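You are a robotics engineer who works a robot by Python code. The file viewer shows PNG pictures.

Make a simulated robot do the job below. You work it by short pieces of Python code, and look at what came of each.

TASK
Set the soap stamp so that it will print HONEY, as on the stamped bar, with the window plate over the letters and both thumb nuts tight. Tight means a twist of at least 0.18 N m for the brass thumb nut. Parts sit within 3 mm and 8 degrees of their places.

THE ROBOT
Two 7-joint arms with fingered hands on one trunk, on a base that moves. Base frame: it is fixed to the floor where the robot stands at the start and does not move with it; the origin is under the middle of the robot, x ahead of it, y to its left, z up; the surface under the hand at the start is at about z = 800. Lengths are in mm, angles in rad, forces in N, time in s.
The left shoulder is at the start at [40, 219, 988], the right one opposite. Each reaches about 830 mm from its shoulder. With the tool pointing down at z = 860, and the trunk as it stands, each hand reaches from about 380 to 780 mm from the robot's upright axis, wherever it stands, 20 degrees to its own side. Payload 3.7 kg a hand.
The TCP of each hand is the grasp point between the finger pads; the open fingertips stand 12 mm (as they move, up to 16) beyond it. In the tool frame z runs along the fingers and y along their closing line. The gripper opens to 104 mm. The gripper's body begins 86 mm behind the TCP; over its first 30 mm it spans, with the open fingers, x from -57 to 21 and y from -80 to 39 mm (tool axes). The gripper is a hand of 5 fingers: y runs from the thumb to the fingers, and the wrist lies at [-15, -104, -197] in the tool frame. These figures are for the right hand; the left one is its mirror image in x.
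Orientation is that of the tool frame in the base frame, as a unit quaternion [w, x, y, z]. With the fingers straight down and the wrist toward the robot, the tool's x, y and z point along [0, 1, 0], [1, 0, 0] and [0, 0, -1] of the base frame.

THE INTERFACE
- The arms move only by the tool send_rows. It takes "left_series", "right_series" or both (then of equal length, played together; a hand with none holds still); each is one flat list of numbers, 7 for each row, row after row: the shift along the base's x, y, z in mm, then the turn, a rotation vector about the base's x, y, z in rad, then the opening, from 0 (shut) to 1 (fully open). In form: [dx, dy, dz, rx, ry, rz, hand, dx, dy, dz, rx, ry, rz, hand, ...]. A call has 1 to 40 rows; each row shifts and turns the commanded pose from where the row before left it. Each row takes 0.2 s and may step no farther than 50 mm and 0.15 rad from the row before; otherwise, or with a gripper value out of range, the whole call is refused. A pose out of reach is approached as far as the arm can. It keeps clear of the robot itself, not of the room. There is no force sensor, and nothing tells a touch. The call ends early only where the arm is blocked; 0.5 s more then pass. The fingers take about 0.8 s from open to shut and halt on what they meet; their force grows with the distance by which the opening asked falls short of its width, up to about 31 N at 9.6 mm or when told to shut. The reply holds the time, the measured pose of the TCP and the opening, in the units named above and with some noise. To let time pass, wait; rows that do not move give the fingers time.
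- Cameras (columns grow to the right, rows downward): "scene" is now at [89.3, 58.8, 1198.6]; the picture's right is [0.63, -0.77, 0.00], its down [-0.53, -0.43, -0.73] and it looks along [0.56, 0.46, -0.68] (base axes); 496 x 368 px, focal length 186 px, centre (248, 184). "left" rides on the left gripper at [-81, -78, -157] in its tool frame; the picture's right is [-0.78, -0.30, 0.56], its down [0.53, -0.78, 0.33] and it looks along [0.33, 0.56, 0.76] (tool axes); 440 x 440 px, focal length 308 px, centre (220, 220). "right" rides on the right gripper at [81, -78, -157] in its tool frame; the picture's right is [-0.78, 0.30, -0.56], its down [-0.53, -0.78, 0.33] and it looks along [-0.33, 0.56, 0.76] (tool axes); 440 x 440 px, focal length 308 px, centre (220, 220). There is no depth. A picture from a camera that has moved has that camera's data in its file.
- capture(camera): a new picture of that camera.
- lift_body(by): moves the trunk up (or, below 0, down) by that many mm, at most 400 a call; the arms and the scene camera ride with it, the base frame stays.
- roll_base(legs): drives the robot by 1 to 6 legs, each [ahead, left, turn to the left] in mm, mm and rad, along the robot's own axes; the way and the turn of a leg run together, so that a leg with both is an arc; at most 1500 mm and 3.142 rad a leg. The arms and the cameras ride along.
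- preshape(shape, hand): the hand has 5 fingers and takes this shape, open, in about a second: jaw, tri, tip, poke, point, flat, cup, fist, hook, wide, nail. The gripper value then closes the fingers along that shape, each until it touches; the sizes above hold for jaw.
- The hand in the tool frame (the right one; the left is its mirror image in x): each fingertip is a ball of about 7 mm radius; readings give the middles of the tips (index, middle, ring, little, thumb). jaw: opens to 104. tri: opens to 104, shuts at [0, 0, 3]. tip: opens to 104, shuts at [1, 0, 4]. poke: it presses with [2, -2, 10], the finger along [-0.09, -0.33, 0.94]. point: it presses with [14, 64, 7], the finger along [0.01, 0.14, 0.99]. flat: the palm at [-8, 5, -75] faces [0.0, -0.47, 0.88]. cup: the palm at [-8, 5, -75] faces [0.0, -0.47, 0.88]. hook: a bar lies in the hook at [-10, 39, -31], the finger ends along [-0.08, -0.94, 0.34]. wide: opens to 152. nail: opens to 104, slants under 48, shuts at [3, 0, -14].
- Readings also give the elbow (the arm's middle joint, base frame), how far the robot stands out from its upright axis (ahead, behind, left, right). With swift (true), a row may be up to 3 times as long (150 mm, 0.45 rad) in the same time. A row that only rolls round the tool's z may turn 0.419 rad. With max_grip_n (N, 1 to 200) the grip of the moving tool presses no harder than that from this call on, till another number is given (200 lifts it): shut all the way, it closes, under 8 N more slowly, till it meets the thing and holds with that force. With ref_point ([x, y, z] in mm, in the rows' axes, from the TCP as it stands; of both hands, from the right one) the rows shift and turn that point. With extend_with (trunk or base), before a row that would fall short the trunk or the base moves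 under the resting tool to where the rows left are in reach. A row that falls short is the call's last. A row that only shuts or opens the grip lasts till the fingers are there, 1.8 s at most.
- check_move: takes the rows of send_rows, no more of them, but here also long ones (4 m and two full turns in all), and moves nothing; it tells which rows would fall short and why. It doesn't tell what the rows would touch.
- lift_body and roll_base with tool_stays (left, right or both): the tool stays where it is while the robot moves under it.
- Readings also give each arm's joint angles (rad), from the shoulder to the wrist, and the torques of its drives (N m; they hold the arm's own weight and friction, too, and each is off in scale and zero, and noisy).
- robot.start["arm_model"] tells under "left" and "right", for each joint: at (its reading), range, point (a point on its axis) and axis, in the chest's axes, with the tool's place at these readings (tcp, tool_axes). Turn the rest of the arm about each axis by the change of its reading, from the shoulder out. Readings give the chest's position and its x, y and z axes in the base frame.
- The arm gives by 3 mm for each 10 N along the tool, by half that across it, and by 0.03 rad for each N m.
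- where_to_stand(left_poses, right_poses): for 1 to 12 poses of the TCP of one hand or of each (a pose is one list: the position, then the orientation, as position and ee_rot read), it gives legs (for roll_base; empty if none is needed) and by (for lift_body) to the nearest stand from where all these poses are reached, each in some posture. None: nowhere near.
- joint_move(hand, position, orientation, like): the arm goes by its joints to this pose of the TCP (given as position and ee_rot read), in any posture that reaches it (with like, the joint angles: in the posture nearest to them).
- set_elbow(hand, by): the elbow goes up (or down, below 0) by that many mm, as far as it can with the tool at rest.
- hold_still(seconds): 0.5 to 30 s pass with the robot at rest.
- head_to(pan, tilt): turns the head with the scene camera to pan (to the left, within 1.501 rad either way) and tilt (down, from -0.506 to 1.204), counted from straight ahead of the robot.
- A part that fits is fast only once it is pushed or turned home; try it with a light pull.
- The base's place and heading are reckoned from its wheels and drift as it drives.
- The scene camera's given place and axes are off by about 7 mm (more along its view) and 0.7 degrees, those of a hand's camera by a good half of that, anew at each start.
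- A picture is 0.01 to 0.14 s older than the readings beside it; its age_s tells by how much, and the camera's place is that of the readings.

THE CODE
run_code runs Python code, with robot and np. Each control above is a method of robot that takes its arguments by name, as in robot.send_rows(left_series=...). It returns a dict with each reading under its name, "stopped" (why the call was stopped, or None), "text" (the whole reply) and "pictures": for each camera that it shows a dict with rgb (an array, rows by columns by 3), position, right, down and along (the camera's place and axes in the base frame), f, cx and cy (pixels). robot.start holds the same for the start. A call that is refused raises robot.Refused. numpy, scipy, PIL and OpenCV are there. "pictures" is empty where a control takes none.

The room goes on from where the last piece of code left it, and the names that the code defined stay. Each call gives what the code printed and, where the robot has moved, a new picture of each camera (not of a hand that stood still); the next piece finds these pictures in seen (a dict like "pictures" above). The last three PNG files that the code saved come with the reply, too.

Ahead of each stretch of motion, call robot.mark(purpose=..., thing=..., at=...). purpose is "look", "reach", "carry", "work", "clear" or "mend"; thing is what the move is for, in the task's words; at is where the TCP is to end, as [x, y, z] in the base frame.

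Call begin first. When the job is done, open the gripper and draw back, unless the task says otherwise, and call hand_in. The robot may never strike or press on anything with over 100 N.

Request:
begin()

```text
The code runs in /workdir/runs/start0.
t: 0.0
left_position: [390.9, 446.5, 1060.8]
left_ee_rot: [0.001, 0.707, 0.707, -0.001]
left_gripper_width: 103.8
left_shape: jaw
left_fingertips: [[-6.0, 57.8, 3.0], [10.3, 58.8, 3.8], [27.4, 60.1, -0.5], [42.7, 57.1, -18.5], [0.5, -58.8, 0.9]]
left_joint angles: [0.168, 1.95, 0.398, 1.677, 1.894, -1.431, 0.246]
left_joint torques: [5.35, 14.6, 7.13, -2.05, -0.2, 0.78, 0.0]
left_elbow: [37.1, 509.6, 1112.1]
right_position: [423.1, 48.5, 1037.0]
right_ee_rot: [0.0, 0.707, 0.707, -0.001]
right_gripper_width: 103.7
right_shape: jaw
right_fingertips: [[5.5, 58.0, 3.9], [-10.3, 58.7, 4.0], [-28.7, 59.5, 0.1], [-42.7, 56.7, -18.9], [0.0, -58.4, 1.4]]
right_joint angles: [2.108, 0.161, -1.347, 1.627, -1.669, 1.782, -1.696]
right_joint torques: [11.9, 1.57, 6.9, -3.75, -0.63, -0.08, -0.22]
right_elbow: [307.6, -252.1, 1156.3]
trunk travel left (down, up): [-225.0, 246.0]
robot x, y, heading: [2.3, -0.8, 0.003]
stands out: [499.0, 428.0, 582.0, 308.0]
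chest position: [1.1, 1.7, 987.8]
chest axes: [[1.0, 0.0, -0.0005], [0.0, 1.0, -0.0022], [0.0005, 0.0022, 1.0]]
head pan, tilt: [0.686, 0.752]
at 0 s; pictures: scene, right, left
```

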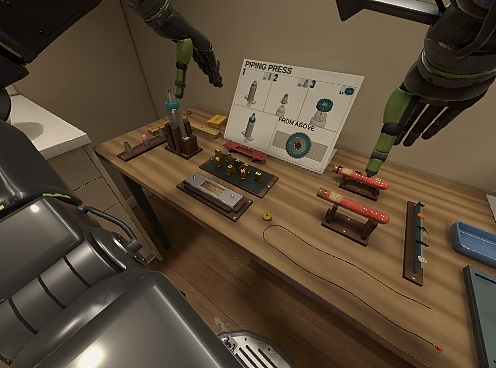

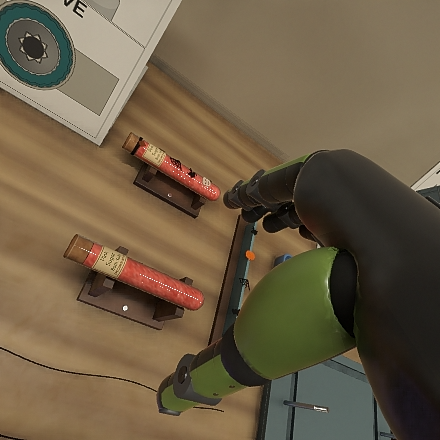

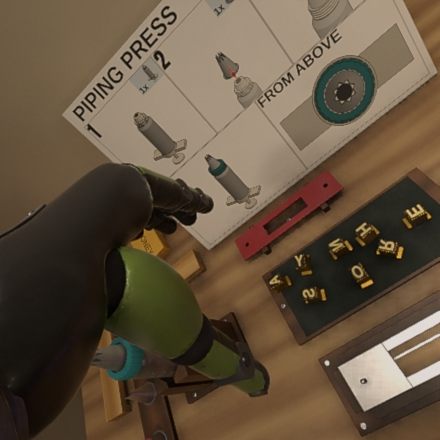

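```python
import numpy as np, cv2, json
from PIL import Image
print(robot.start.keys())
print(robot.start['text'])
P=robot.start['pictures']
for k,v in P.items():
    print(k,{a:b for a,b in v.items() if a!='rgb'})
def save(p,name,box=None,s=3):
    im=Image.fromarray(np.asarray(p['rgb']).astype(np.uint8))
    if box: im=im.crop(box)
    im=im.resize((int(im.width*s),int(im.height*s)),Image.BICUBIC)
    im.save(name)
save(P['scene'],'a.png',(100,70,320,250),5)
save(P['left'],'b.png',None,2.5)
print(json.dumps(robot.start['arm_model'],default=lambda o:np.asarray(o).tolist()))
print([m for m in dir(robot) if not m.startswith('_')])
```

```text
dict_keys(['stopped', 'text', 't', 'left_position', 'left_ee_rot', 'left_gripper_width', 'left_shape', 'left_fingertips', 'left_joint angles', 'left_joint torques', 'left_elbow', 'right_position', 'right_ee_rot', 'right_gripper_width', 'right_shape', 'right_fingertips', 'right_joint angles', 'right_joint torques', 'right_elbow', 'trunk travel left (down, up)', 'robot x, y, heading', 'stands out', 'chest position', 'chest axes', 'head pan, tilt', 'pictures', 'arm_model'])
t: 0.0
left_position: [390.9, 446.5, 1060.8]
left_ee_rot: [0.001, 0.707, 0.707, -0.001]
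left_gripper_width: 103.8
left_shape: jaw
left_fingertips: [[-6.0, 57.8, 3.0], [10.3, 58.8, 3.8], [27.4, 60.1, -0.5], [42.7, 57.1, -18.5], [0.5, -58.8, 0.9]]
left_joint angles: [0.168, 1.95, 0.398, 1.677, 1.894, -1.431, 0.246]
left_joint torques: [5.35, 14.6, 7.13, -2.05, -0.2, 0.78, 0.0]
left_elbow: [37.1, 509.6, 1112.1]
right_position: [423.1, 48.5, 1037.0]
right_ee_rot: [0.0, 0.707, 0.707, -0.001]
right_gripper_width: 103.7
right_shape: jaw
right_fingertips: [[5.5, 58.0, 3.9], [-10.3, 58.7, 4.0], [-28.7, 59.5, 0.1], [-42.7, 56.7, -18.9], [0.0, -58.4, 1.4]]
right_joint angles: [2.108, 0.161, -1.347, 1.627, -1.669, 1.782, -1.696]
right_joint torques: [11.9, 1.57, 6.9, -3.75, -0.63, -0.08, -0.22]
right_elbow: [307.6, -252.1, 1156.3]
trunk travel left (down, up): [-225.0, 246.0]
robot x, y, heading: [2.3, -0.8, 0.003]
stands out: [499.0, 428.0, 582.0, 308.0]
chest position: [1.1, 1.7, 987.8]
chest axes: [[1.0, 0.0, -0.0005], [0.0, 1.0, -0.0022], [0.0005, 0.0022, 1.0]]
head pan, tilt: [0.686, 0.752]
scene {'position': array([  89.3,   58.8, 1198.6]), 'right': array([ 0.6328, -0.7743,  0.0013]), 'down': array([-0.5295, -0.434 , -0.7288]), 'along': array([ 0.5649,  0.4605, -0.6847]), 'f': 186.1, 'cx': 248.0, 'cy': 184.0, 'age_s': 0.111}
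right {'position': array([ 345.2,  130.5, 1193.6]), 'right': array([ 0.2957, -0.777 ,  0.5557]), 'down': array([-0.7774, -0.5337, -0.3328]), 'along': array([ 0.5552, -0.3336, -0.7619]), 'f': 308.0, 'cx': 220.0, 'cy': 220.0, 'age_s': 0.114}
left {'position': array([ 315.4,  364. , 1217. ]), 'right': array([-0.2961, -0.7776, -0.5547]), 'down': array([-0.778 ,  0.5332, -0.3323]), 'along': array([ 0.5542,  0.3333, -0.7628]), 'f': 308.0, 'cx': 220.0, 'cy': 220.0, 'age_s': 0.131}
{"left": {"at": [0.16703, 1.94988, 0.39776, 1.67709, 1.89368, -1.43082, 0.24609], "range": [[-1.15192, 2.96706], [-0.40143, 2.56563], [-2.56563, 2.56563], [0.03491, 2.51327], [-2.86234, 2.86234], [-2.00713, 2.00713], [-3.00197, 3.00197]], "point": [[39.5, 148.5, 0.9], [39.5, 217.0, 1.1], [33.6, 305.3, 36.0], [36.9, 508.6, 127.6], [117.2, 504.0, 179.7], [286.6, 455.8, 272.5], [319.7, 456.0, 228.6]], "axis": [[0.0, -1.0, -0.0022], [0.986, -0.0004, 0.1668], [0.0617, -0.9282, -0.3669], [0.5247, 0.3428, -0.7792], [-0.8508, 0.2421, -0.4664], [-0.1938, -0.9695, -0.1498], [-0.6024, -0.0029, 0.7982]], "slides": [false, false, false, false, false, false, false], "tcp": [391.2, 441.5, 75.3], "tool_axes": [[-0.0007, 1.0, 0.0031], [1.0, 0.0007, 0.0007], [0.0007, 0.0031, -1.0]]}, "right": {"at": [2.10818, 0.16057, -1.3467, 1.62717, -1.66819, 1.78111, -1.69663], "range": [[-1.15192, 2.96706], [-0.40143, 2.56563], [-2.56563, 2.56563], [0.03491, 2.51327], [-2.86234, 2.86234], [-2.00713, 2.00713], [-3.00197, 3.00197]], "point": [[39.5, -152.8, 0.3], [39.5, -221.3, 0.1], [120.2, -236.6, 48.2], [308.8, -253.1, 165.9], [323.2, -164.4, 199.1], [317.6, 28.6, 247.7], [350.8, 28.8, 203.8]], "axis": [[0.0, -1.0, -0.0022], [0.5123, 0.0019, -0.8588], [0.8478, -0.161, 0.5054], [-0.53, -0.2211, 0.8187], [-0.0277, 0.9694, 0.2439],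 [-0.792, 0.1275, -0.5971], [0.6022, 0.0027, -0.7983]], "slides": [false, false, false, false, false, false, false], "tcp": [422.2, 44.3, 50.6], "tool_axes": [[0.0001, 1.0, 0.0034], [1.0, -0.0001, 0.0005], [0.0005, 0.0034, -1.0]]}}
['Refused', 'start']
at 0 s; pictures: a.png, b.png
```

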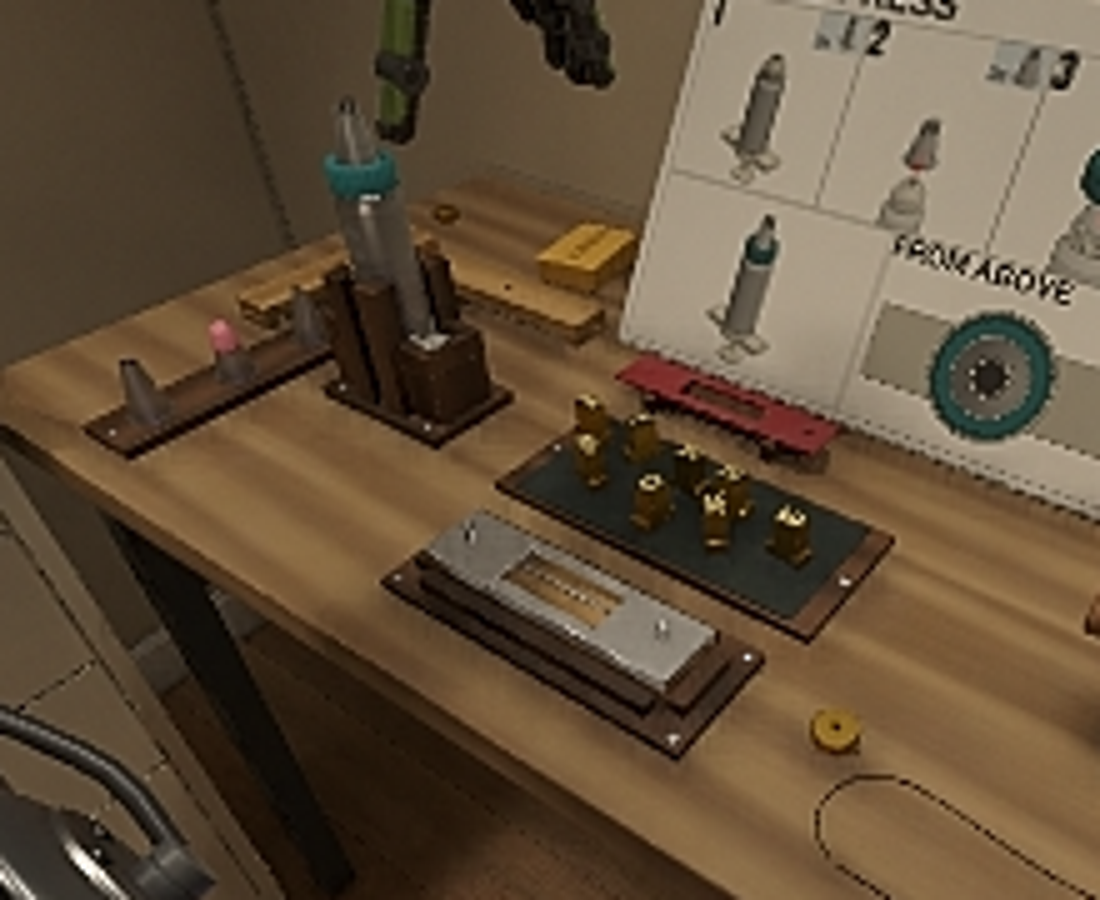

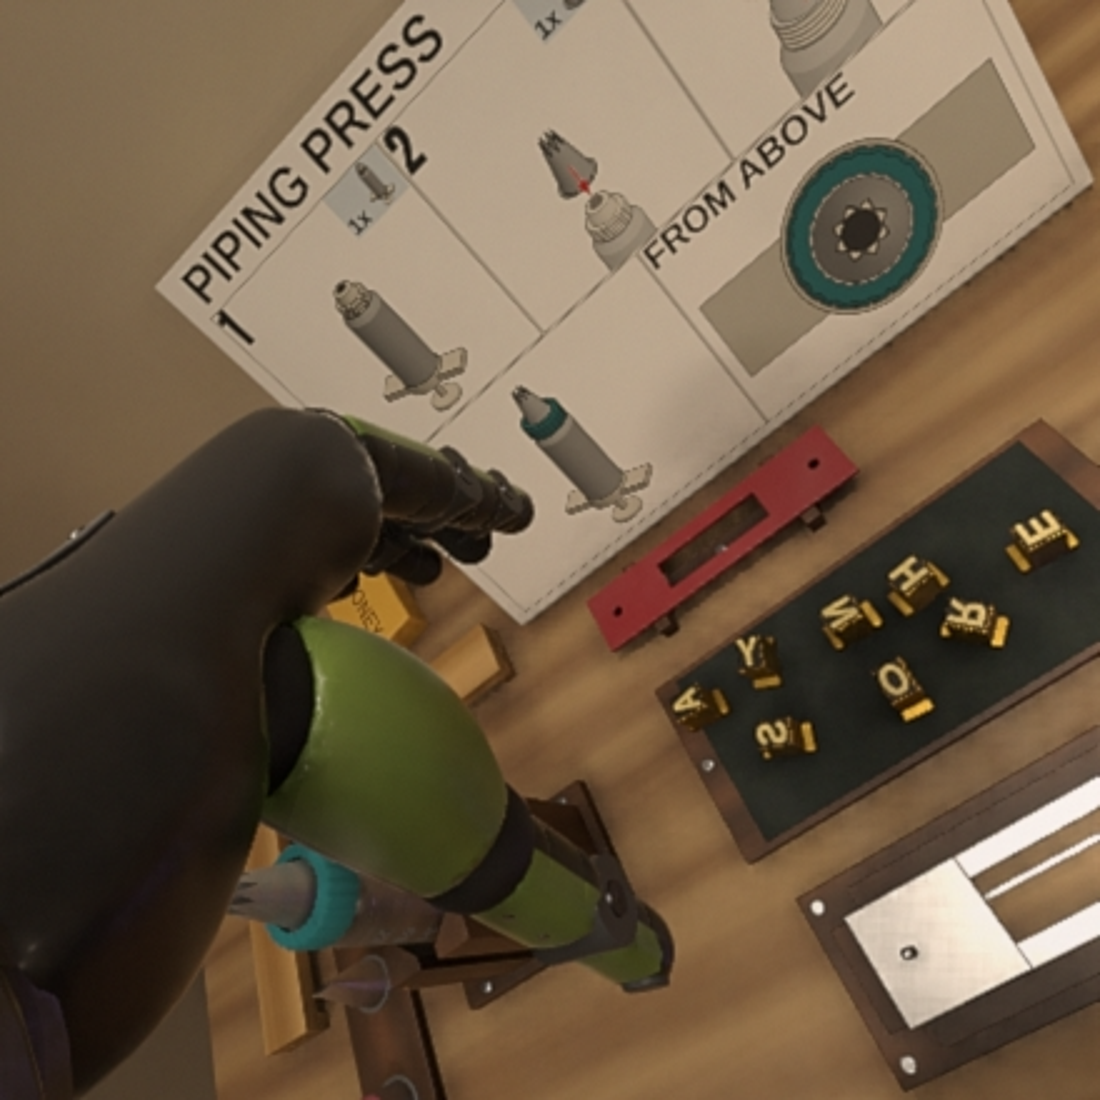

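```python
from scipy.spatial.transform import Rotation as Rot
from PIL import ImageDraw
def ray(p,u,v):
    d=np.array(p['along'])+np.array(p['right'])*(u-p['cx'])/p['f']+np.array(p['down'])*(v-p['cy'])/p['f']
    return np.array(p['position'],float),d/np.linalg.norm(d)
def onz(p,u,v,z):
    o,d=ray(p,u,v); return o+d*(z-o[2])/d[2]
def proj(p,X):
    X=np.asarray(X,float)-p['position']
    z=X@p['along']
    return np.stack([p['cx']+p['f']*(X@p['right'])/z,p['cy']+p['f']*(X@p['down'])/z],-1)
def tri(obs):
    A=np.zeros((3,3));b=np.zeros(3)
    for p,u,v in obs:
        o,d=ray(p,u,v);M=np.eye(3)-np.outer(d,d);A+=M;b+=M@o
    X=np.linalg.solve(A,b)
    return X,[np.round(proj(p,X)-[u,v],1) for p,u,v in obs]
def ortho(p,z,x0,x1,y0,y1,s=3,name=None,grid=50,off=0.0):
    # image up = +x, image left = +y
    H=int((x1-x0)*s);W=int((y1-y0)*s)
    xs=x1-(np.arange(H)+.5)/s; ys=y1-(np.arange(W)+.5)/s
    X=np.stack([np.repeat(xs[:,None],W,1),np.repeat(ys[None],H,0),np.full((H,W),z)],-1)
    uv=(proj(p,X)-off).astype(np.float32)
    im=cv2.remap(np.asarray(p['rgb']).astype(np.uint8),uv[...,0],uv[...,1],cv2.INTER_CUBIC)
    if name:
        I=Image.fromarray(im);d=ImageDraw.Draw(I)
        if grid:
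            for x in np.arange(np.ceil(x0/grid)*grid,x1,grid):
                d.line([(0,(x1-x)*s),(12,(x1-x)*s)],fill=(0,255,255));d.text((14,(x1-x)*s-5),str(int(x)),fill=(0,255,255))
                for y in np.arange(np.ceil(y0/grid)*grid,y1,grid):
                    c=((y1-y)*s,(x1-x)*s);d.line([(c[0]-3,c[1]),(c[0]+3,c[1])],fill=(0,255,255));d.line([(c[0],c[1]-3),(c[0],c[1]+3)],fill=(0,255,255))
            for y in np.arange(np.ceil(y0/grid)*grid,y1,grid):
                d.text(((y1-y)*s-8,2),str(int(y)),fill=(0,255,255))
        I.save(name)
    return im
P0=P
ortho(P['scene'],800,200,750,50,900,1.4,'a.png',off=.5)
ortho(P['left'],820,280,600,250,620,3,'b.png',off=.5)
for k in ['scene','left']:
    pass
print(tri([(P['scene'],100+470/5,70+535/5),(P['left'],910/2.5,952/2.5)]))
print(tri([(P['scene'],100+398/5,70+578/5),(P['left'],908/2.5,1065/2.5)]))
print(tri([(P['scene'],100+556/5,70+448/5),(P['left'],708/2.5,765/2.5)]))
print(tri([(P['scene'],100+792/5,70+517/5),(P['left'],1037/2.5,527/2.5)]))
print(tri([(P['scene'],100+652/5,70+482/5),(P['left'],893/2.5,678/2.5)]))
print(tri([(P['scene'],100+617/5,70+377/5),(P['left'],612/2.5,648/2.5)]))
```

```text
(array([315.26714226, 446.03038012, 833.01344028]), [array([ 1.4, -0.1]), array([-0.4,  4.1])])
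(array([277.69207413, 474.79733386, 807.49389734]), [array([ 1.5, -0. ]), array([-0.5,  4.5])])
(array([429.57930947, 501.9458674 , 807.63772107]), [array([ 0.8, -0.1]), array([-0.4,  2.2])])
(array([446.78044023, 305.96536269, 837.47847375]), [array([ 1. , -0.4]), array([-0.2,  2.9])])
(array([416.4155863 , 392.71624067, 839.28841789]), [array([ 1. , -0.3]), array([-0.2,  3. ])])
(array([515.94519616, 525.3123938 , 816.26269746]), [array([ 0.8, -0.2]), array([-0.3,  2.1])])
at 0 s; pictures: a.png, b.png
```

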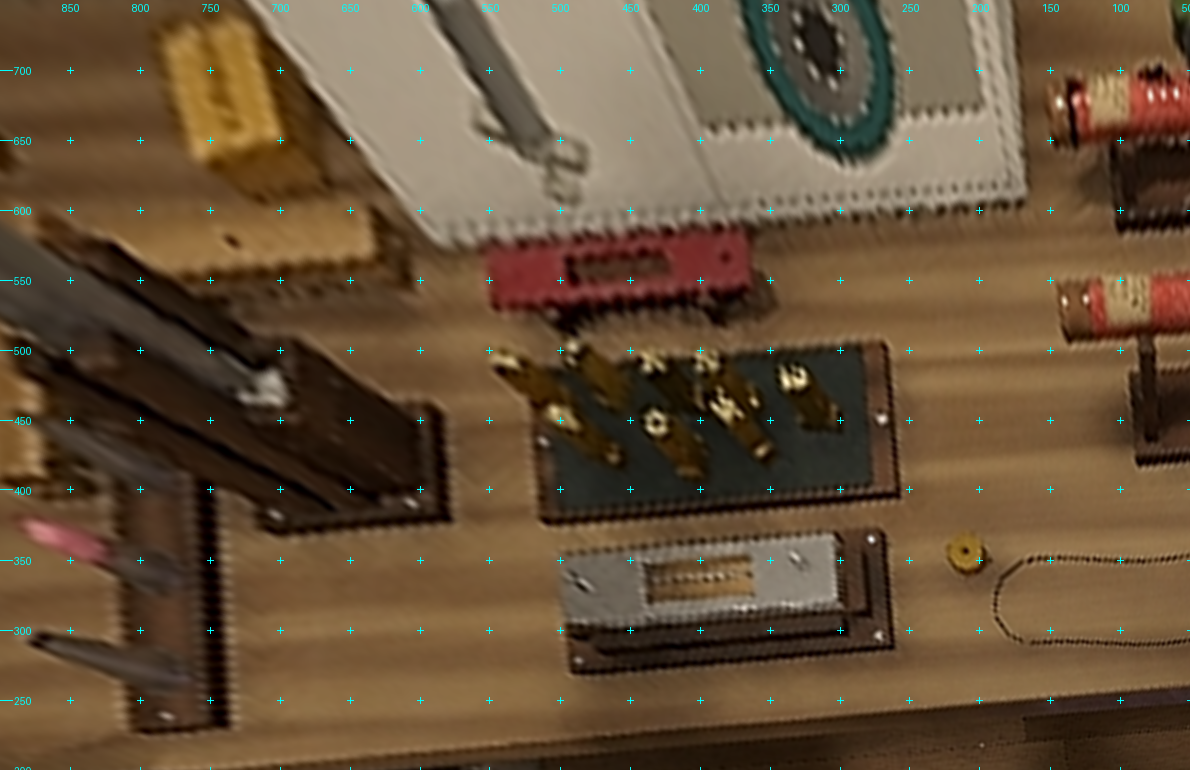

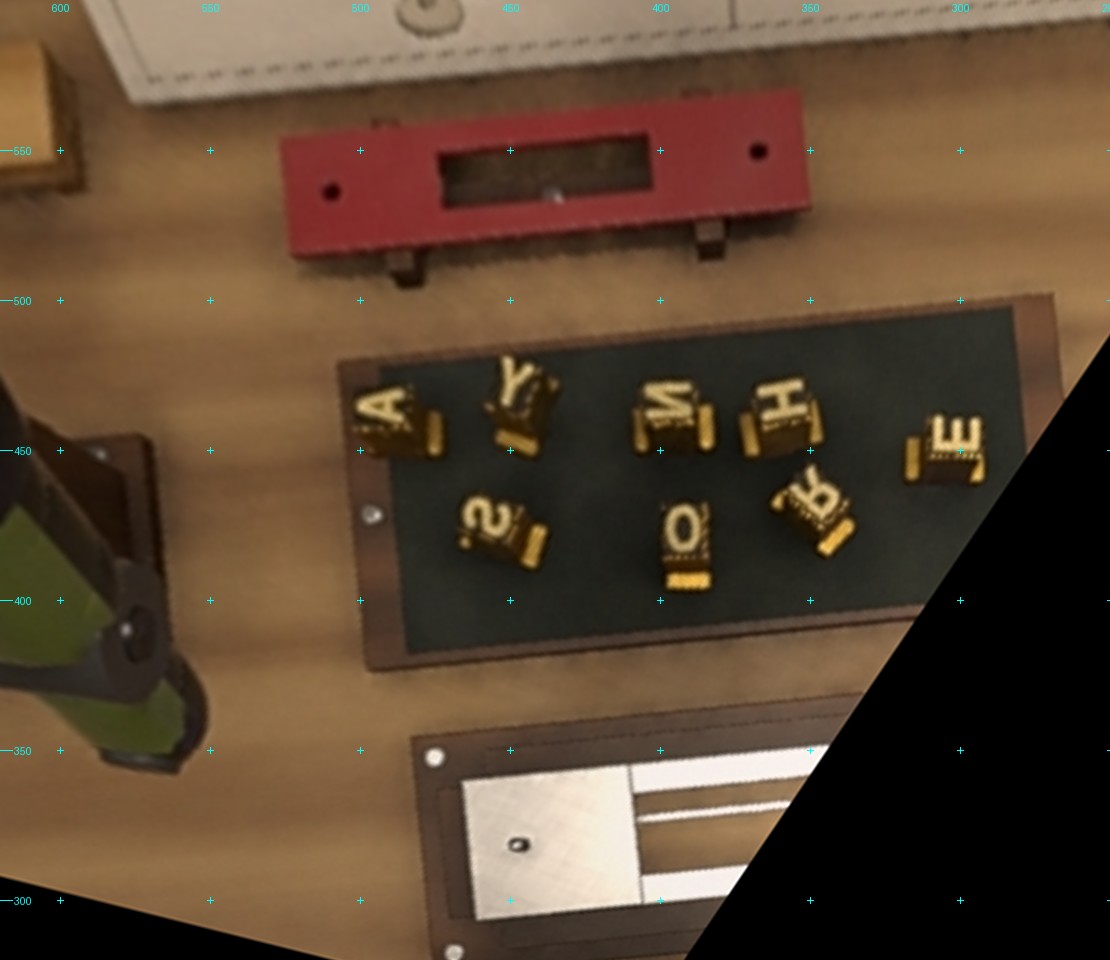

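```python
def cap(cam,n=1):
    ps=[robot.capture(camera=cam)['pictures'][cam] for i in range(n)]
    p=dict(ps[-1])
    p['rgb']=np.mean([np.asarray(q['rgb'],float) for q in ps],0)
    for k in ['position','right','down','along']:
        p[k]=np.mean([q[k] for q in ps],0)
    return p
S0=cap('scene',6);L0=cap('left',6)
save(S0,'a.png',(130,90,240,170),9)
save(L0,'b.png',(255,180,440,330),6)
save(S0,'c.png',(170,140,290,230),9)
print(onz(S0,189,112.6,805),onz(S0,267,216,805))
```

```text
[640.08296549 905.69089243 805.        ] [350.98805168 207.91337765 805.        ]
at 0 s; pictures: a.png, b.png, c.png
```

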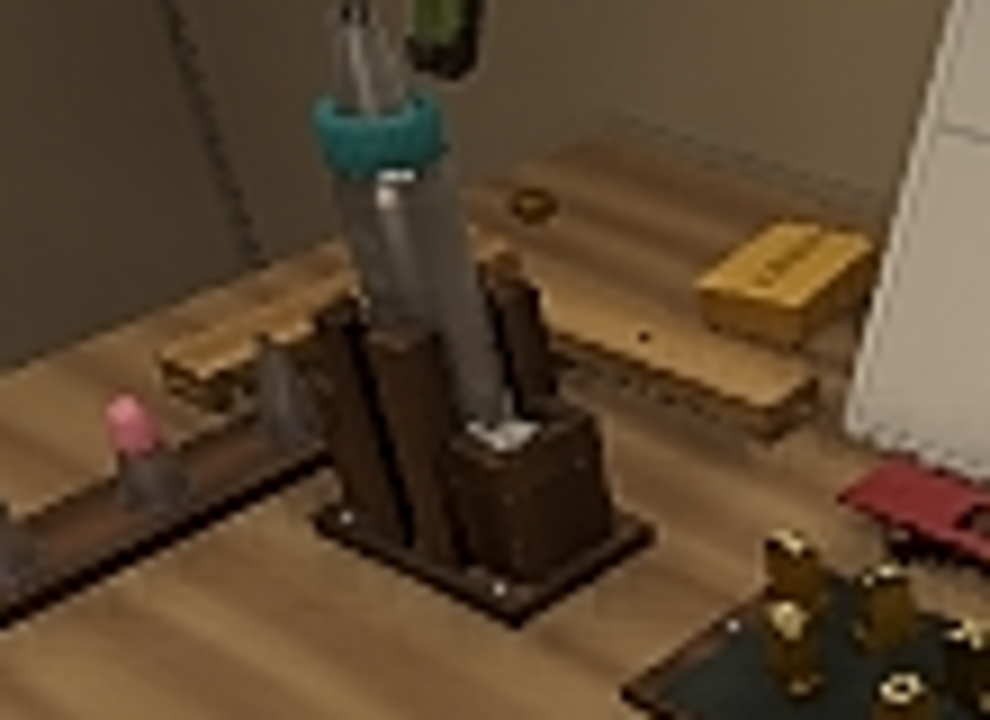

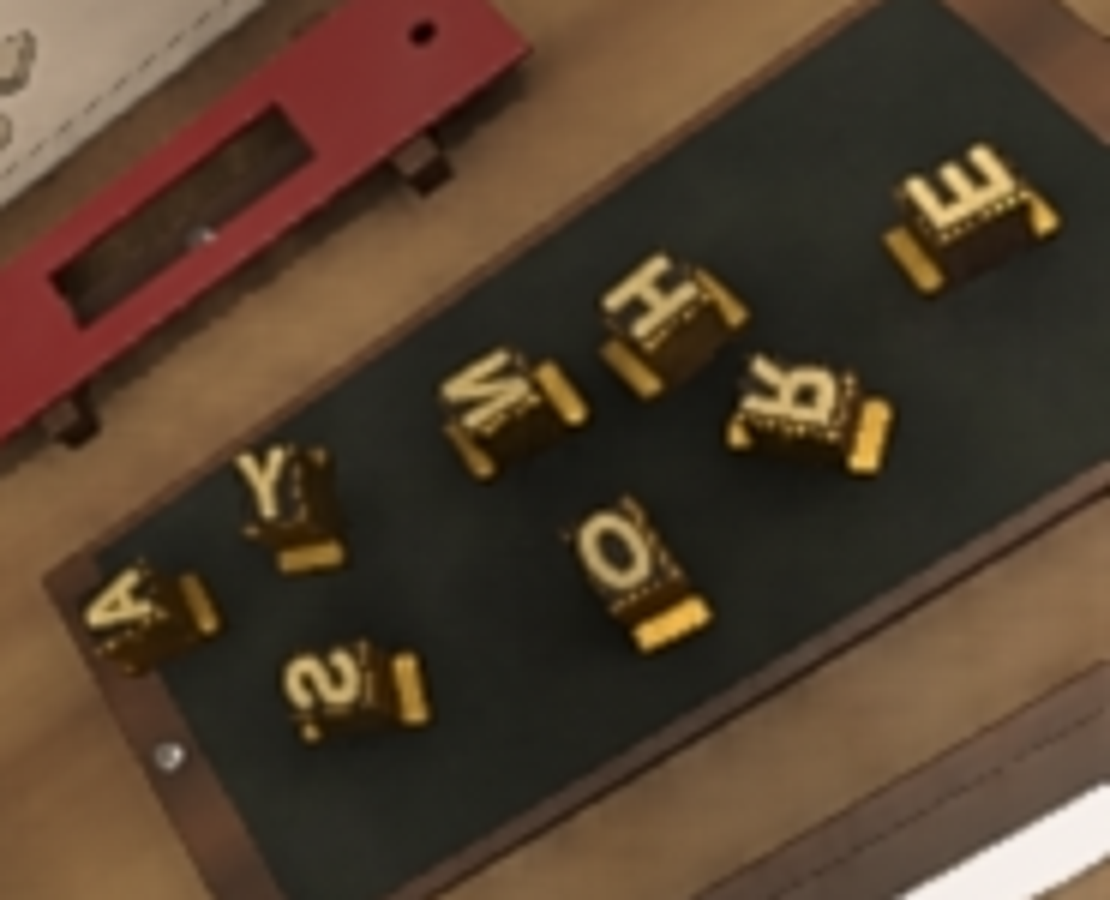

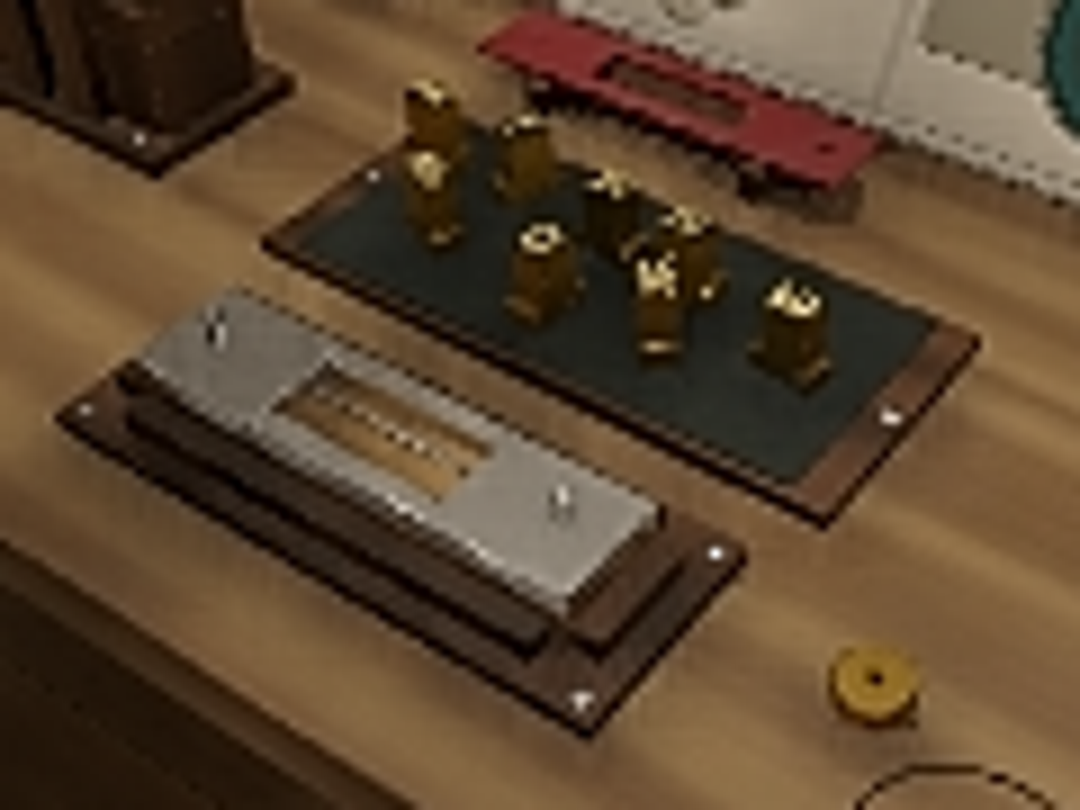

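```python
save(S0,'a.png',None,2.4)
for n,(u,v,z) in dict(cab_bot=(160,262,0),table_corner=(93,146,800),table_back=(197,104,800),leg=(169,247,0),base=(262,340,200),poster_bl=(224,138,800),poster_br=(325,174,800)).items():
    print(n,onz(S0,u,v,z).round())
print('poster TL',tri([(S0,244,59),(L0,63,115)]))
print('poster BL',tri([(S0,224,138),(L0,210,249)]))
print('press tip',tri([(S0,169.5,90),(L0,90,362)]))
AM=robot.start['arm_model']
def mk(side):
    m=AM[side]
    return dict(at=np.array(m['at']),rng=np.array(m['range']),pt=np.array(m['point']),ax=np.array(m['axis'])/np.linalg.norm(m['axis'],axis=1)[:,None],tcp=np.array(m['tcp']),R=np.array(m['tool_axes']).T)
ARM={s:mk(s) for s in ['left','right']}
def fk(side,q,full=False):
    m=ARM[side];R=np.eye(3);t=np.zeros(3);pts=[];axs=[]
    for i in range(7):
        p=R@m['pt'][i]+t;a=R@m['ax'][i];pts.append(p);axs.append(a)
        Ri=Rot.from_rotvec(a*(q[i]-m['at'][i])).as_matrix()
        R=Ri@R;t=Ri@(t-p)+p
    if full: return R@m['tcp']+t,R@m['R'],np.array(pts),np.array(axs)
    return R@m['tcp']+t,R@m['R']
print(fk('left',robot.start['left_joint angles']))
R0=np.array([[0,1,0],[1,0,0],[0,0,-1]],float).T
def Ryaw(deg): return Rot.from_euler('z',deg,degrees=True).as_matrix()@R0
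def quat(R):
    q=Rot.from_matrix(R).as_quat();return [float(q[3]),float(q[0]),float(q[1]),float(q[2])]
def q2R(q): return Rot.from_quat([q[1],q[2],q[3],q[0]]).as_matrix()
print(robot.where_to_stand(left_poses=[[640,905,815]+quat(Ryaw(0))])['text'])
print(robot.where_to_stand(left_poses=[[640,905,815]+quat(Ryaw(45))])['text'])
```

```text
cab_bot [142. 839.   0.]
table_corner [198. 945. 800.]
table_back [753. 980. 800.]
leg [240. 885.   0.]
base [219.  88. 200.]
poster_bl [574. 586. 800.]
poster_br [618. 160. 800.]
poster TL (array([ 720.49484231,  593.19056998, 1063.29020005]), [array([ 0.1, -0.1]), array([0.2, 0.5])])
poster BL (array([576.35907786, 584.59116021, 800.48317738]), [array([ 0.6, -0.2]), array([-0.2,  1.5])])
press tip (array([ 408.13668449,  626.37462821, 1019.77199636]), [array([-0.,  0.]), array([ 0. , -0.1])])
(array([391.08071699, 441.43136184,  75.73965159]), array([[-5.08685352e-04,  9.99998965e-01,  1.67201208e-03],
       [ 1.00000041e+00,  5.05836728e-04,  3.00263408e-03],
       [ 3.00227736e-03,  1.67136062e-03, -9.99999144e-01]]))
legs: [[150.0, 375.0, 0.0]]
by: 0.0
legs: [[150.0, 300.0, 0.0]]
by: 0.0
at 0 s; pictures: scene, a.png
```

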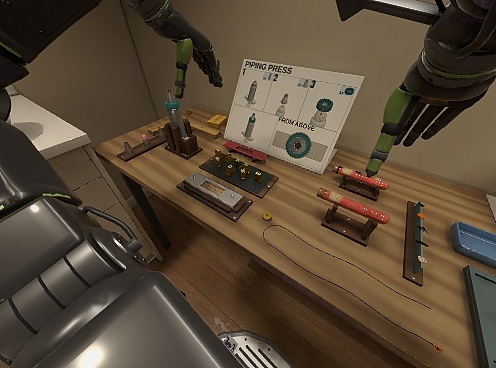

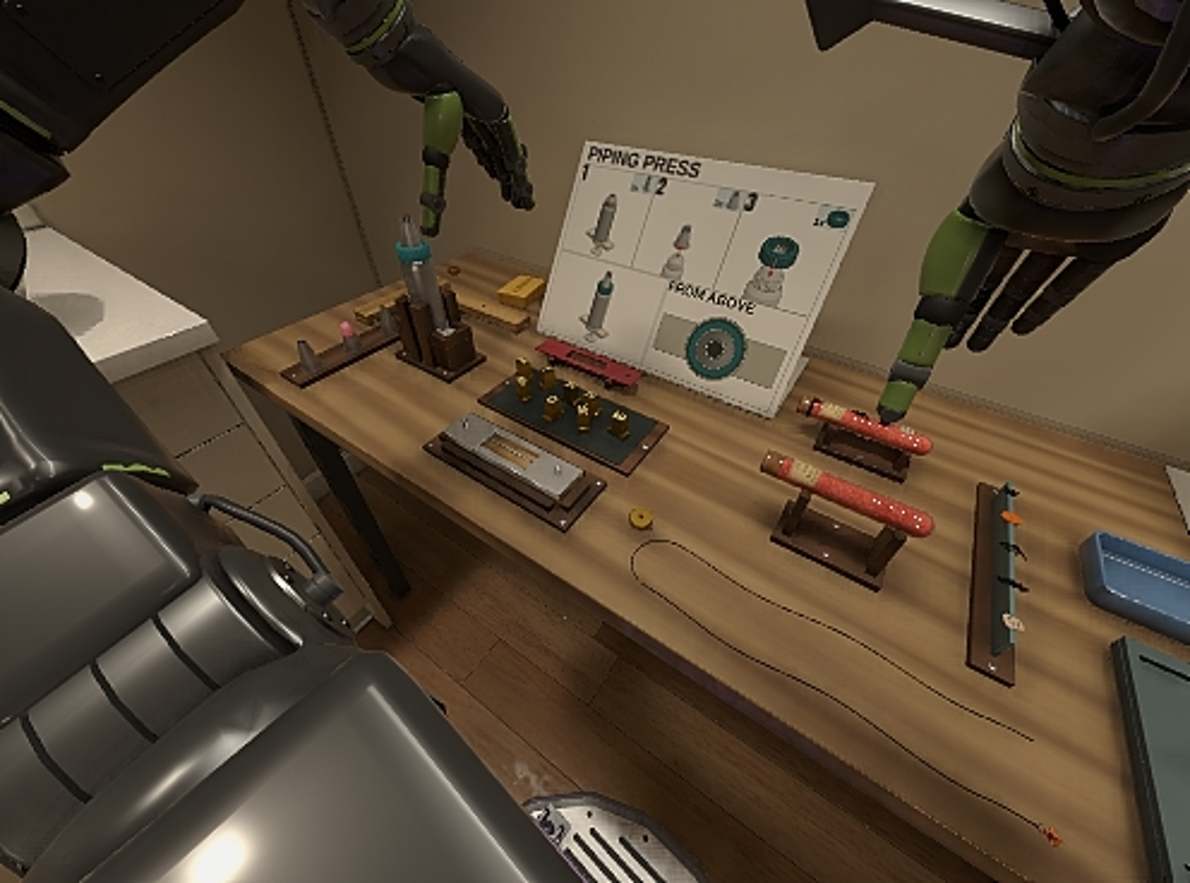

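```python
def rows_to(p0,Ra,p1,Rb,h0,h1,n=None,step=40,astep=0.13):
    p0=np.array(p0,float);p1=np.array(p1,float)
    rv=Rot.from_matrix(Rb@Ra.T).as_rotvec()
    if n is None: n=max(1,int(np.ceil(max(np.linalg.norm(p1-p0)/step,np.linalg.norm(rv)/astep))))
    out=[]
    for i in range(n):
        out+=list((p1-p0)/n)+list(rv/n)+[h0+(h1-h0)*(i+1)/n]
    return [float(x) for x in out]
st=robot.start
p0=np.array(st['left_position'])
def chk(pos,yaws):
    for y in yaws:
        rows=[]
        n=max(8,int(abs(y)/7)+1)
        for i in range(n):
            rows+=list((np.array(pos)-p0)/n)+[0,0,np.radians(y)/n,0.4]
        r=robot.check_move(left_series=[float(x) for x in rows])
        print(pos,y,r['text'].replace('\n',' | ')[:300])
chk([325,370,835],[-135,-90,-45,0,45,90,135,180])
chk([450,305,830],[-135,-90,-45,0,45,90,135])
```

```text
[325, 370, 835] -135 every row is in reach | left fingertips at the last pose, as now bent (base frame): [[281.0, 332.0, 832.0], [292.0, 319.0, 831.0], [303.0, 307.0, 835.0], [316.0, 298.0, 854.0], [367.0, 411.0, 833.0]]
[325, 370, 835] -90 every row is in reach | left fingertips at the last pose, as now bent (base frame): [[320.0, 310.0, 832.0], [337.0, 309.0, 831.0], [354.0, 308.0, 835.0], [369.0, 311.0, 854.0], [325.0, 427.0, 833.0]]
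[325, 370, 835] -45 every row is in reach | left fingertips at the last pose, as now bent (base frame): [[363.0, 323.0, 833.0], [376.0, 334.0, 832.0], [388.0, 346.0, 836.0], [397.0, 358.0, 855.0], [284.0, 410.0, 834.0]]
[325, 370, 835] 0 every row is in reach | left fingertips at the last pose, as now bent (base frame): [[384.0, 362.0, 833.0], [385.0, 379.0, 832.0], [386.0, 396.0, 836.0], [383.0, 411.0, 855.0], [267.0, 368.0, 834.0]]
[325, 370, 835] 45 left hand would fall short: row 8 (row 8: joint 4 at its end (1 is at the shoulder); short by 7.0 mm and 0.017 rad; the last pose is in reach with the trunk moved by -50.0 mm; with extend_with the robot looks for a place from which the rows are in reach) | left fingertips at the last pose, as now be
[325, 370, 835] 90 every row is in reach | left fingertips at the last pose, as now bent (base frame): [[331.0, 426.0, 832.0], [314.0, 427.0, 831.0], [297.0, 428.0, 835.0], [282.0, 425.0, 854.0], [325.0, 309.0, 833.0]]
[325, 370, 835] 135 every row is in reach | left fingertips at the last pose, as now bent (base frame): [[289.0, 414.0, 832.0], [276.0, 403.0, 831.0], [264.0, 392.0, 835.0], [255.0, 379.0, 854.0], [367.0, 327.0, 833.0]]
[325, 370, 835] 180 left hand would fall short: row 23, 24, 25, 26 (row 23: joint 2, 7 at its end (1 is at the shoulder); short by 10.0 mm and 0.122 rad; another posture of the arm reaches the last pose; with extend_with the robot looks for a place from which the rows are in reach) | left fingertips at the last pose, a
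[450, 305, 830] -135 every row is in reach | left fingertips at the last pose, as now bent (base frame): [[407.0, 266.0, 828.0], [418.0, 253.0, 827.0], [429.0, 241.0, 831.0], [442.0, 232.0, 850.0], [493.0, 345.0, 829.0]]
[450, 305, 830] -90 every row is in reach | left fingertips at the last pose, as now bent (base frame): [[444.0, 245.0, 827.0], [461.0, 244.0, 826.0], [478.0, 243.0, 830.0], [493.0, 246.0, 849.0], [450.0, 362.0, 828.0]]
[450, 305, 830] -45 every row is in reach | left fingertips at the last pose, as now bent (base frame): [[488.0, 258.0, 828.0], [500.0, 269.0, 827.0], [513.0, 281.0, 831.0], [522.0, 294.0, 850.0], [409.0, 345.0, 829.0]]
[450, 305, 830] 0 every row is in reach | left fingertips at the last pose, as now bent (base frame): [[509.0, 297.0, 828.0], [510.0, 314.0, 827.0], [511.0, 331.0, 831.0], [508.0, 346.0, 850.0], [392.0, 303.0, 829.0]]
[450, 305, 830] 45 every row is in reach | left fingertips at the last pose, as now bent (base frame): [[496.0, 340.0, 828.0], [485.0, 353.0, 827.0], [474.0, 366.0, 831.0], [461.0, 374.0, 850.0], [409.0, 262.0, 829.0]]
[450, 305, 830] 90 every row is in reach | left fingertips at the last pose, as now bent (base frame): [[456.0, 361.0, 827.0], [439.0, 362.0, 826.0], [422.0, 363.0, 830.0], [407.0, 360.0, 849.0], [450.0, 244.0, 828.0]]
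[450, 305, 830] 135 every row is in reach | left fingertips at the last pose, as now bent (base frame): [[415.0, 348.0, 828.0], [402.0, 337.0, 827.0], [390.0, 326.0, 831.0], [381.0, 313.0, 850.0], [493.0, 261.0, 829.0]]
at 0 s; pictures: scene
```

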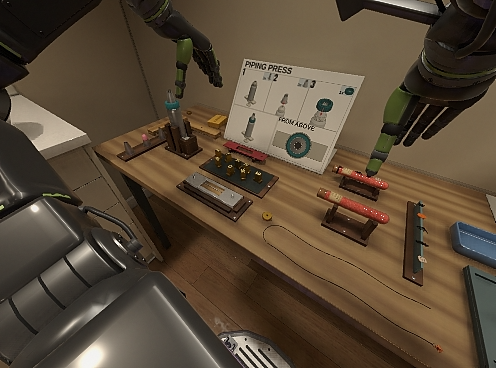

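```python
LOG={}
def show(r,side='left'):
    R=q2R(r[side+'_ee_rot'])
    yaw=np.degrees(np.arctan2(R[1,1],R[0,1]))
    print('t',r['t'],'stopped',r['stopped'],'pos',r[side+'_position'],'yaw %.1f'%yaw,'zax',R[:,2].round(3),'w',r[side+'_gripper_width'])
    print(' tips',r[side+'_fingertips'],'\n q',r[side+'_joint angles'],'elbow',r[side+'_elbow'],'\n tau',r[side+'_joint torques'],'chest',r['chest position'],'base',r['robot x, y, heading'])
CMD=dict(p=np.array(st['left_position'],float),R=Ryaw(0),h=1.0)
def plan(wps,step=35,astep=0.12,start=None):
    # wps: list of (pos,R or yaw,h[,step]); straight pieces, returns rows
    c=start or CMD
    p,R,h=c['p'].copy(),c['R'].copy(),c['h'];rows=[]
    for w in wps:
        p1=p if w[0] is None else np.array(w[0],float)
        R1=R if w[1] is None else (Ryaw(w[1]) if np.isscalar(w[1]) else w[1])
        h1=h if w[2] is None else w[2]
        s=w[3] if len(w)>3 else step
        rows+=rows_to(p,R,p1,R1,h,h1,step=s,astep=astep)
        p,R,h=p1,R1,h1
    return rows,dict(p=p,R=R,h=h)
def go(wps,step=35,astep=0.12,quiet=False,**kw):
    global last
    rows,end=plan(wps,step,astep)
    assert len(rows)<=280,len(rows)/7
    r=robot.send_rows(left_series=rows,**kw)
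    CMD.update(end);last=r
    if not quiet or r['stopped']: show(r)
    if r['stopped']: print(r['text'])
    return r
def test(wps,step=35,astep=0.12):
    rows,end=plan(wps,step,astep)
    print(len(rows)//7,robot.check_move(left_series=rows)['text'])
robot.mark(purpose='reach',thing='letter Y',at=[405,400,905])
r=robot.preshape(shape='tip',hand='left');show(r)
r=go([([400,415,975],-4,0.6),([405,400,905],-8,0.42,25)])
print(robot.capture(camera='left').keys())
for i in range(3):
    p=robot.capture(camera='left')['pictures']['left'];print(p['position'],p['along'],p['right'])
L1=cap('left',4);save(L1,'a.png',None,2.5)
```

```text
t 0.9 stopped None pos [391.3, 446.2, 1060.6] yaw 0.1 zax [ 0.    -0.003 -1.   ] w 103.3
 tips [[-0.5, 58.1, 2.5], [8.7, -2.4, -42.9], [25.2, -8.5, -50.3], [36.6, -9.3, -56.4], [0.5, -58.8, 0.9]] 
 q [0.166, 1.951, 0.398, 1.677, 1.895, -1.429, 0.248] elbow [37.8, 514.4, 1114.4] 
 tau [5.46, 14.99, 7.15, -2.05, -0.17, 0.78, 0.02] chest [1.1, 1.7, 987.8] base [2.3, -0.8, 0.003]
t 2.6 stopped None pos [406.3, 399.8, 905.2] yaw -7.9 zax [ 0.001 -0.002 -1.   ] w 37.5
 tips [[-0.7, 20.9, 2.4], [9.0, -4.1, -48.5], [24.9, -6.9, -56.8], [35.8, -8.2, -62.9], [-1.3, -25.6, 2.8]] 
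 q [0.248, 1.511, 0.206, 2.035, 1.51, -1.391, 0.335] elbow [64.5, 531.8, 979.5] 
 tau [7.1, 14.59, 7.49, -0.64, -0.21, 0.74, 0.09] chest [1.4, 1.9, 987.8] base [2.3, -0.8, 0.003]
dict_keys(['stopped', 'text', 'taken', 'pictures'])
[ 319.3  329.3 1062.5] [ 0.5963  0.2549 -0.7612] [-0.3985 -0.7291 -0.5564]
[ 319.3  329.3 1062.5] [ 0.5963  0.2549 -0.7612] [-0.3985 -0.7291 -0.5564]
[ 319.3  329.3 1062.5] [ 0.5963  0.2549 -0.7612] [-0.3985 -0.7291 -0.5564]
at 3 s; pictures: scene, left, a.png
```

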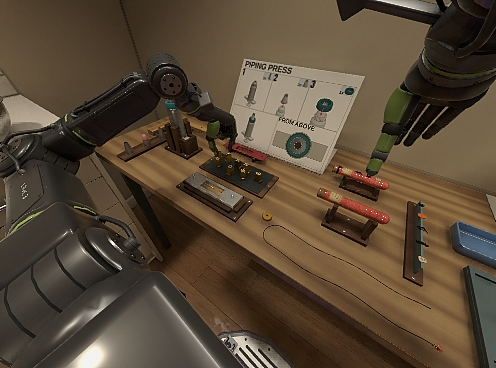

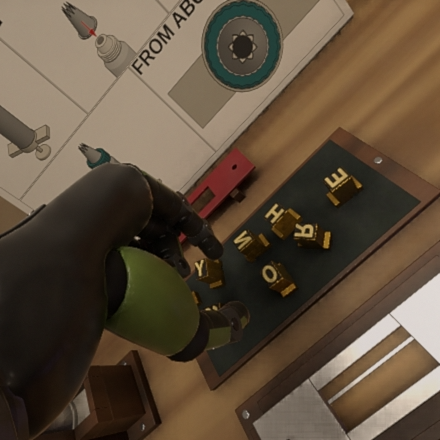

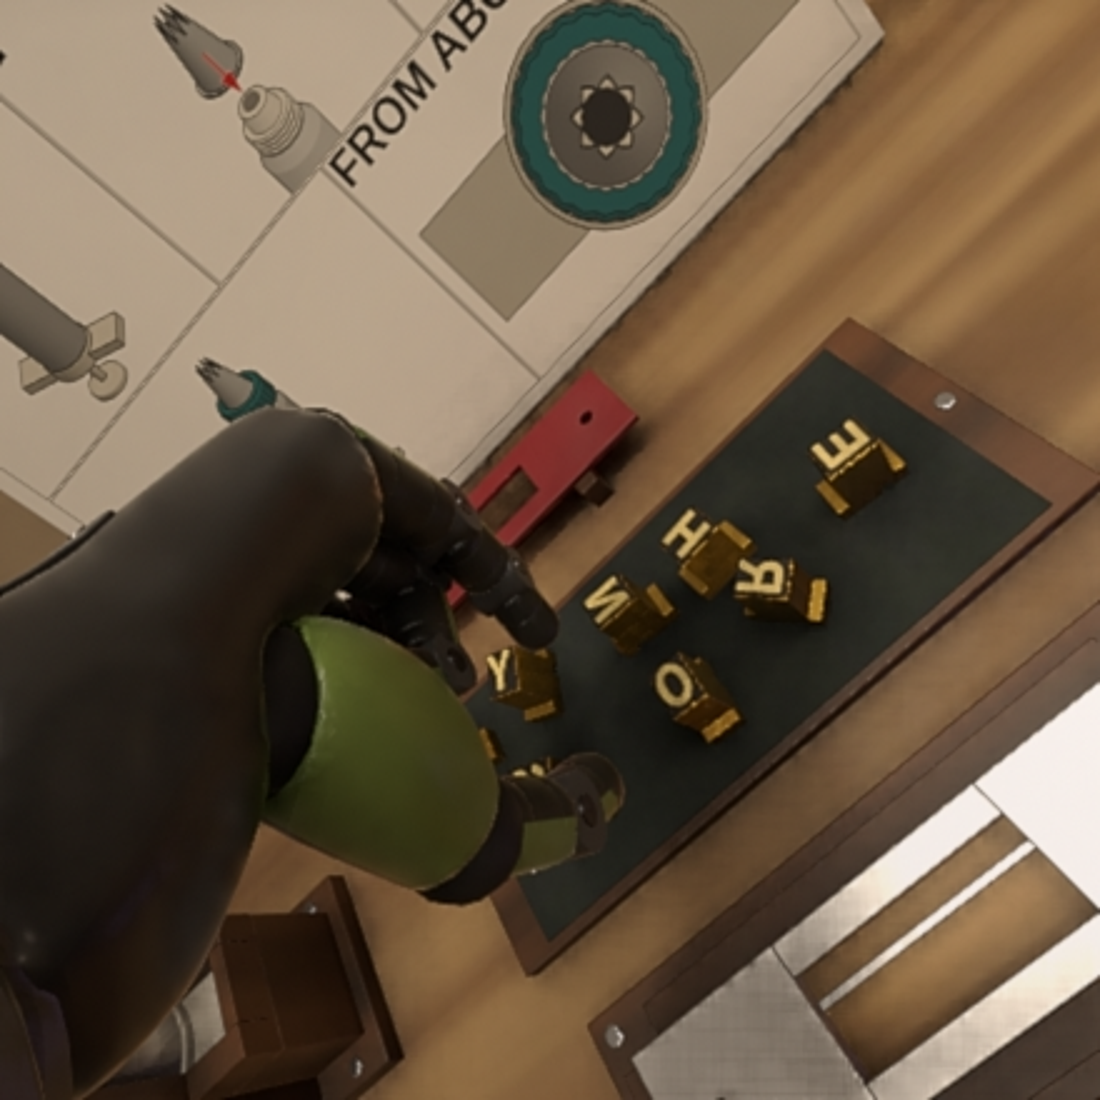

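```python
def saveg(p,name,box=None,s=3,g=0.6):
    q=dict(p);q['rgb']=255*(np.asarray(p['rgb'],float)/255)**g
    save(q,name,box,s)
L1=cap('left',12)
saveg(L1,'a.png',(255,160,375,260),9)
saveg(L1,'b.png',(185,215,305,305),9)
save(L1,'c.png',(300,300,440,440),7)
```

```text
at 3 s; pictures: a.png, b.png, c.png
```

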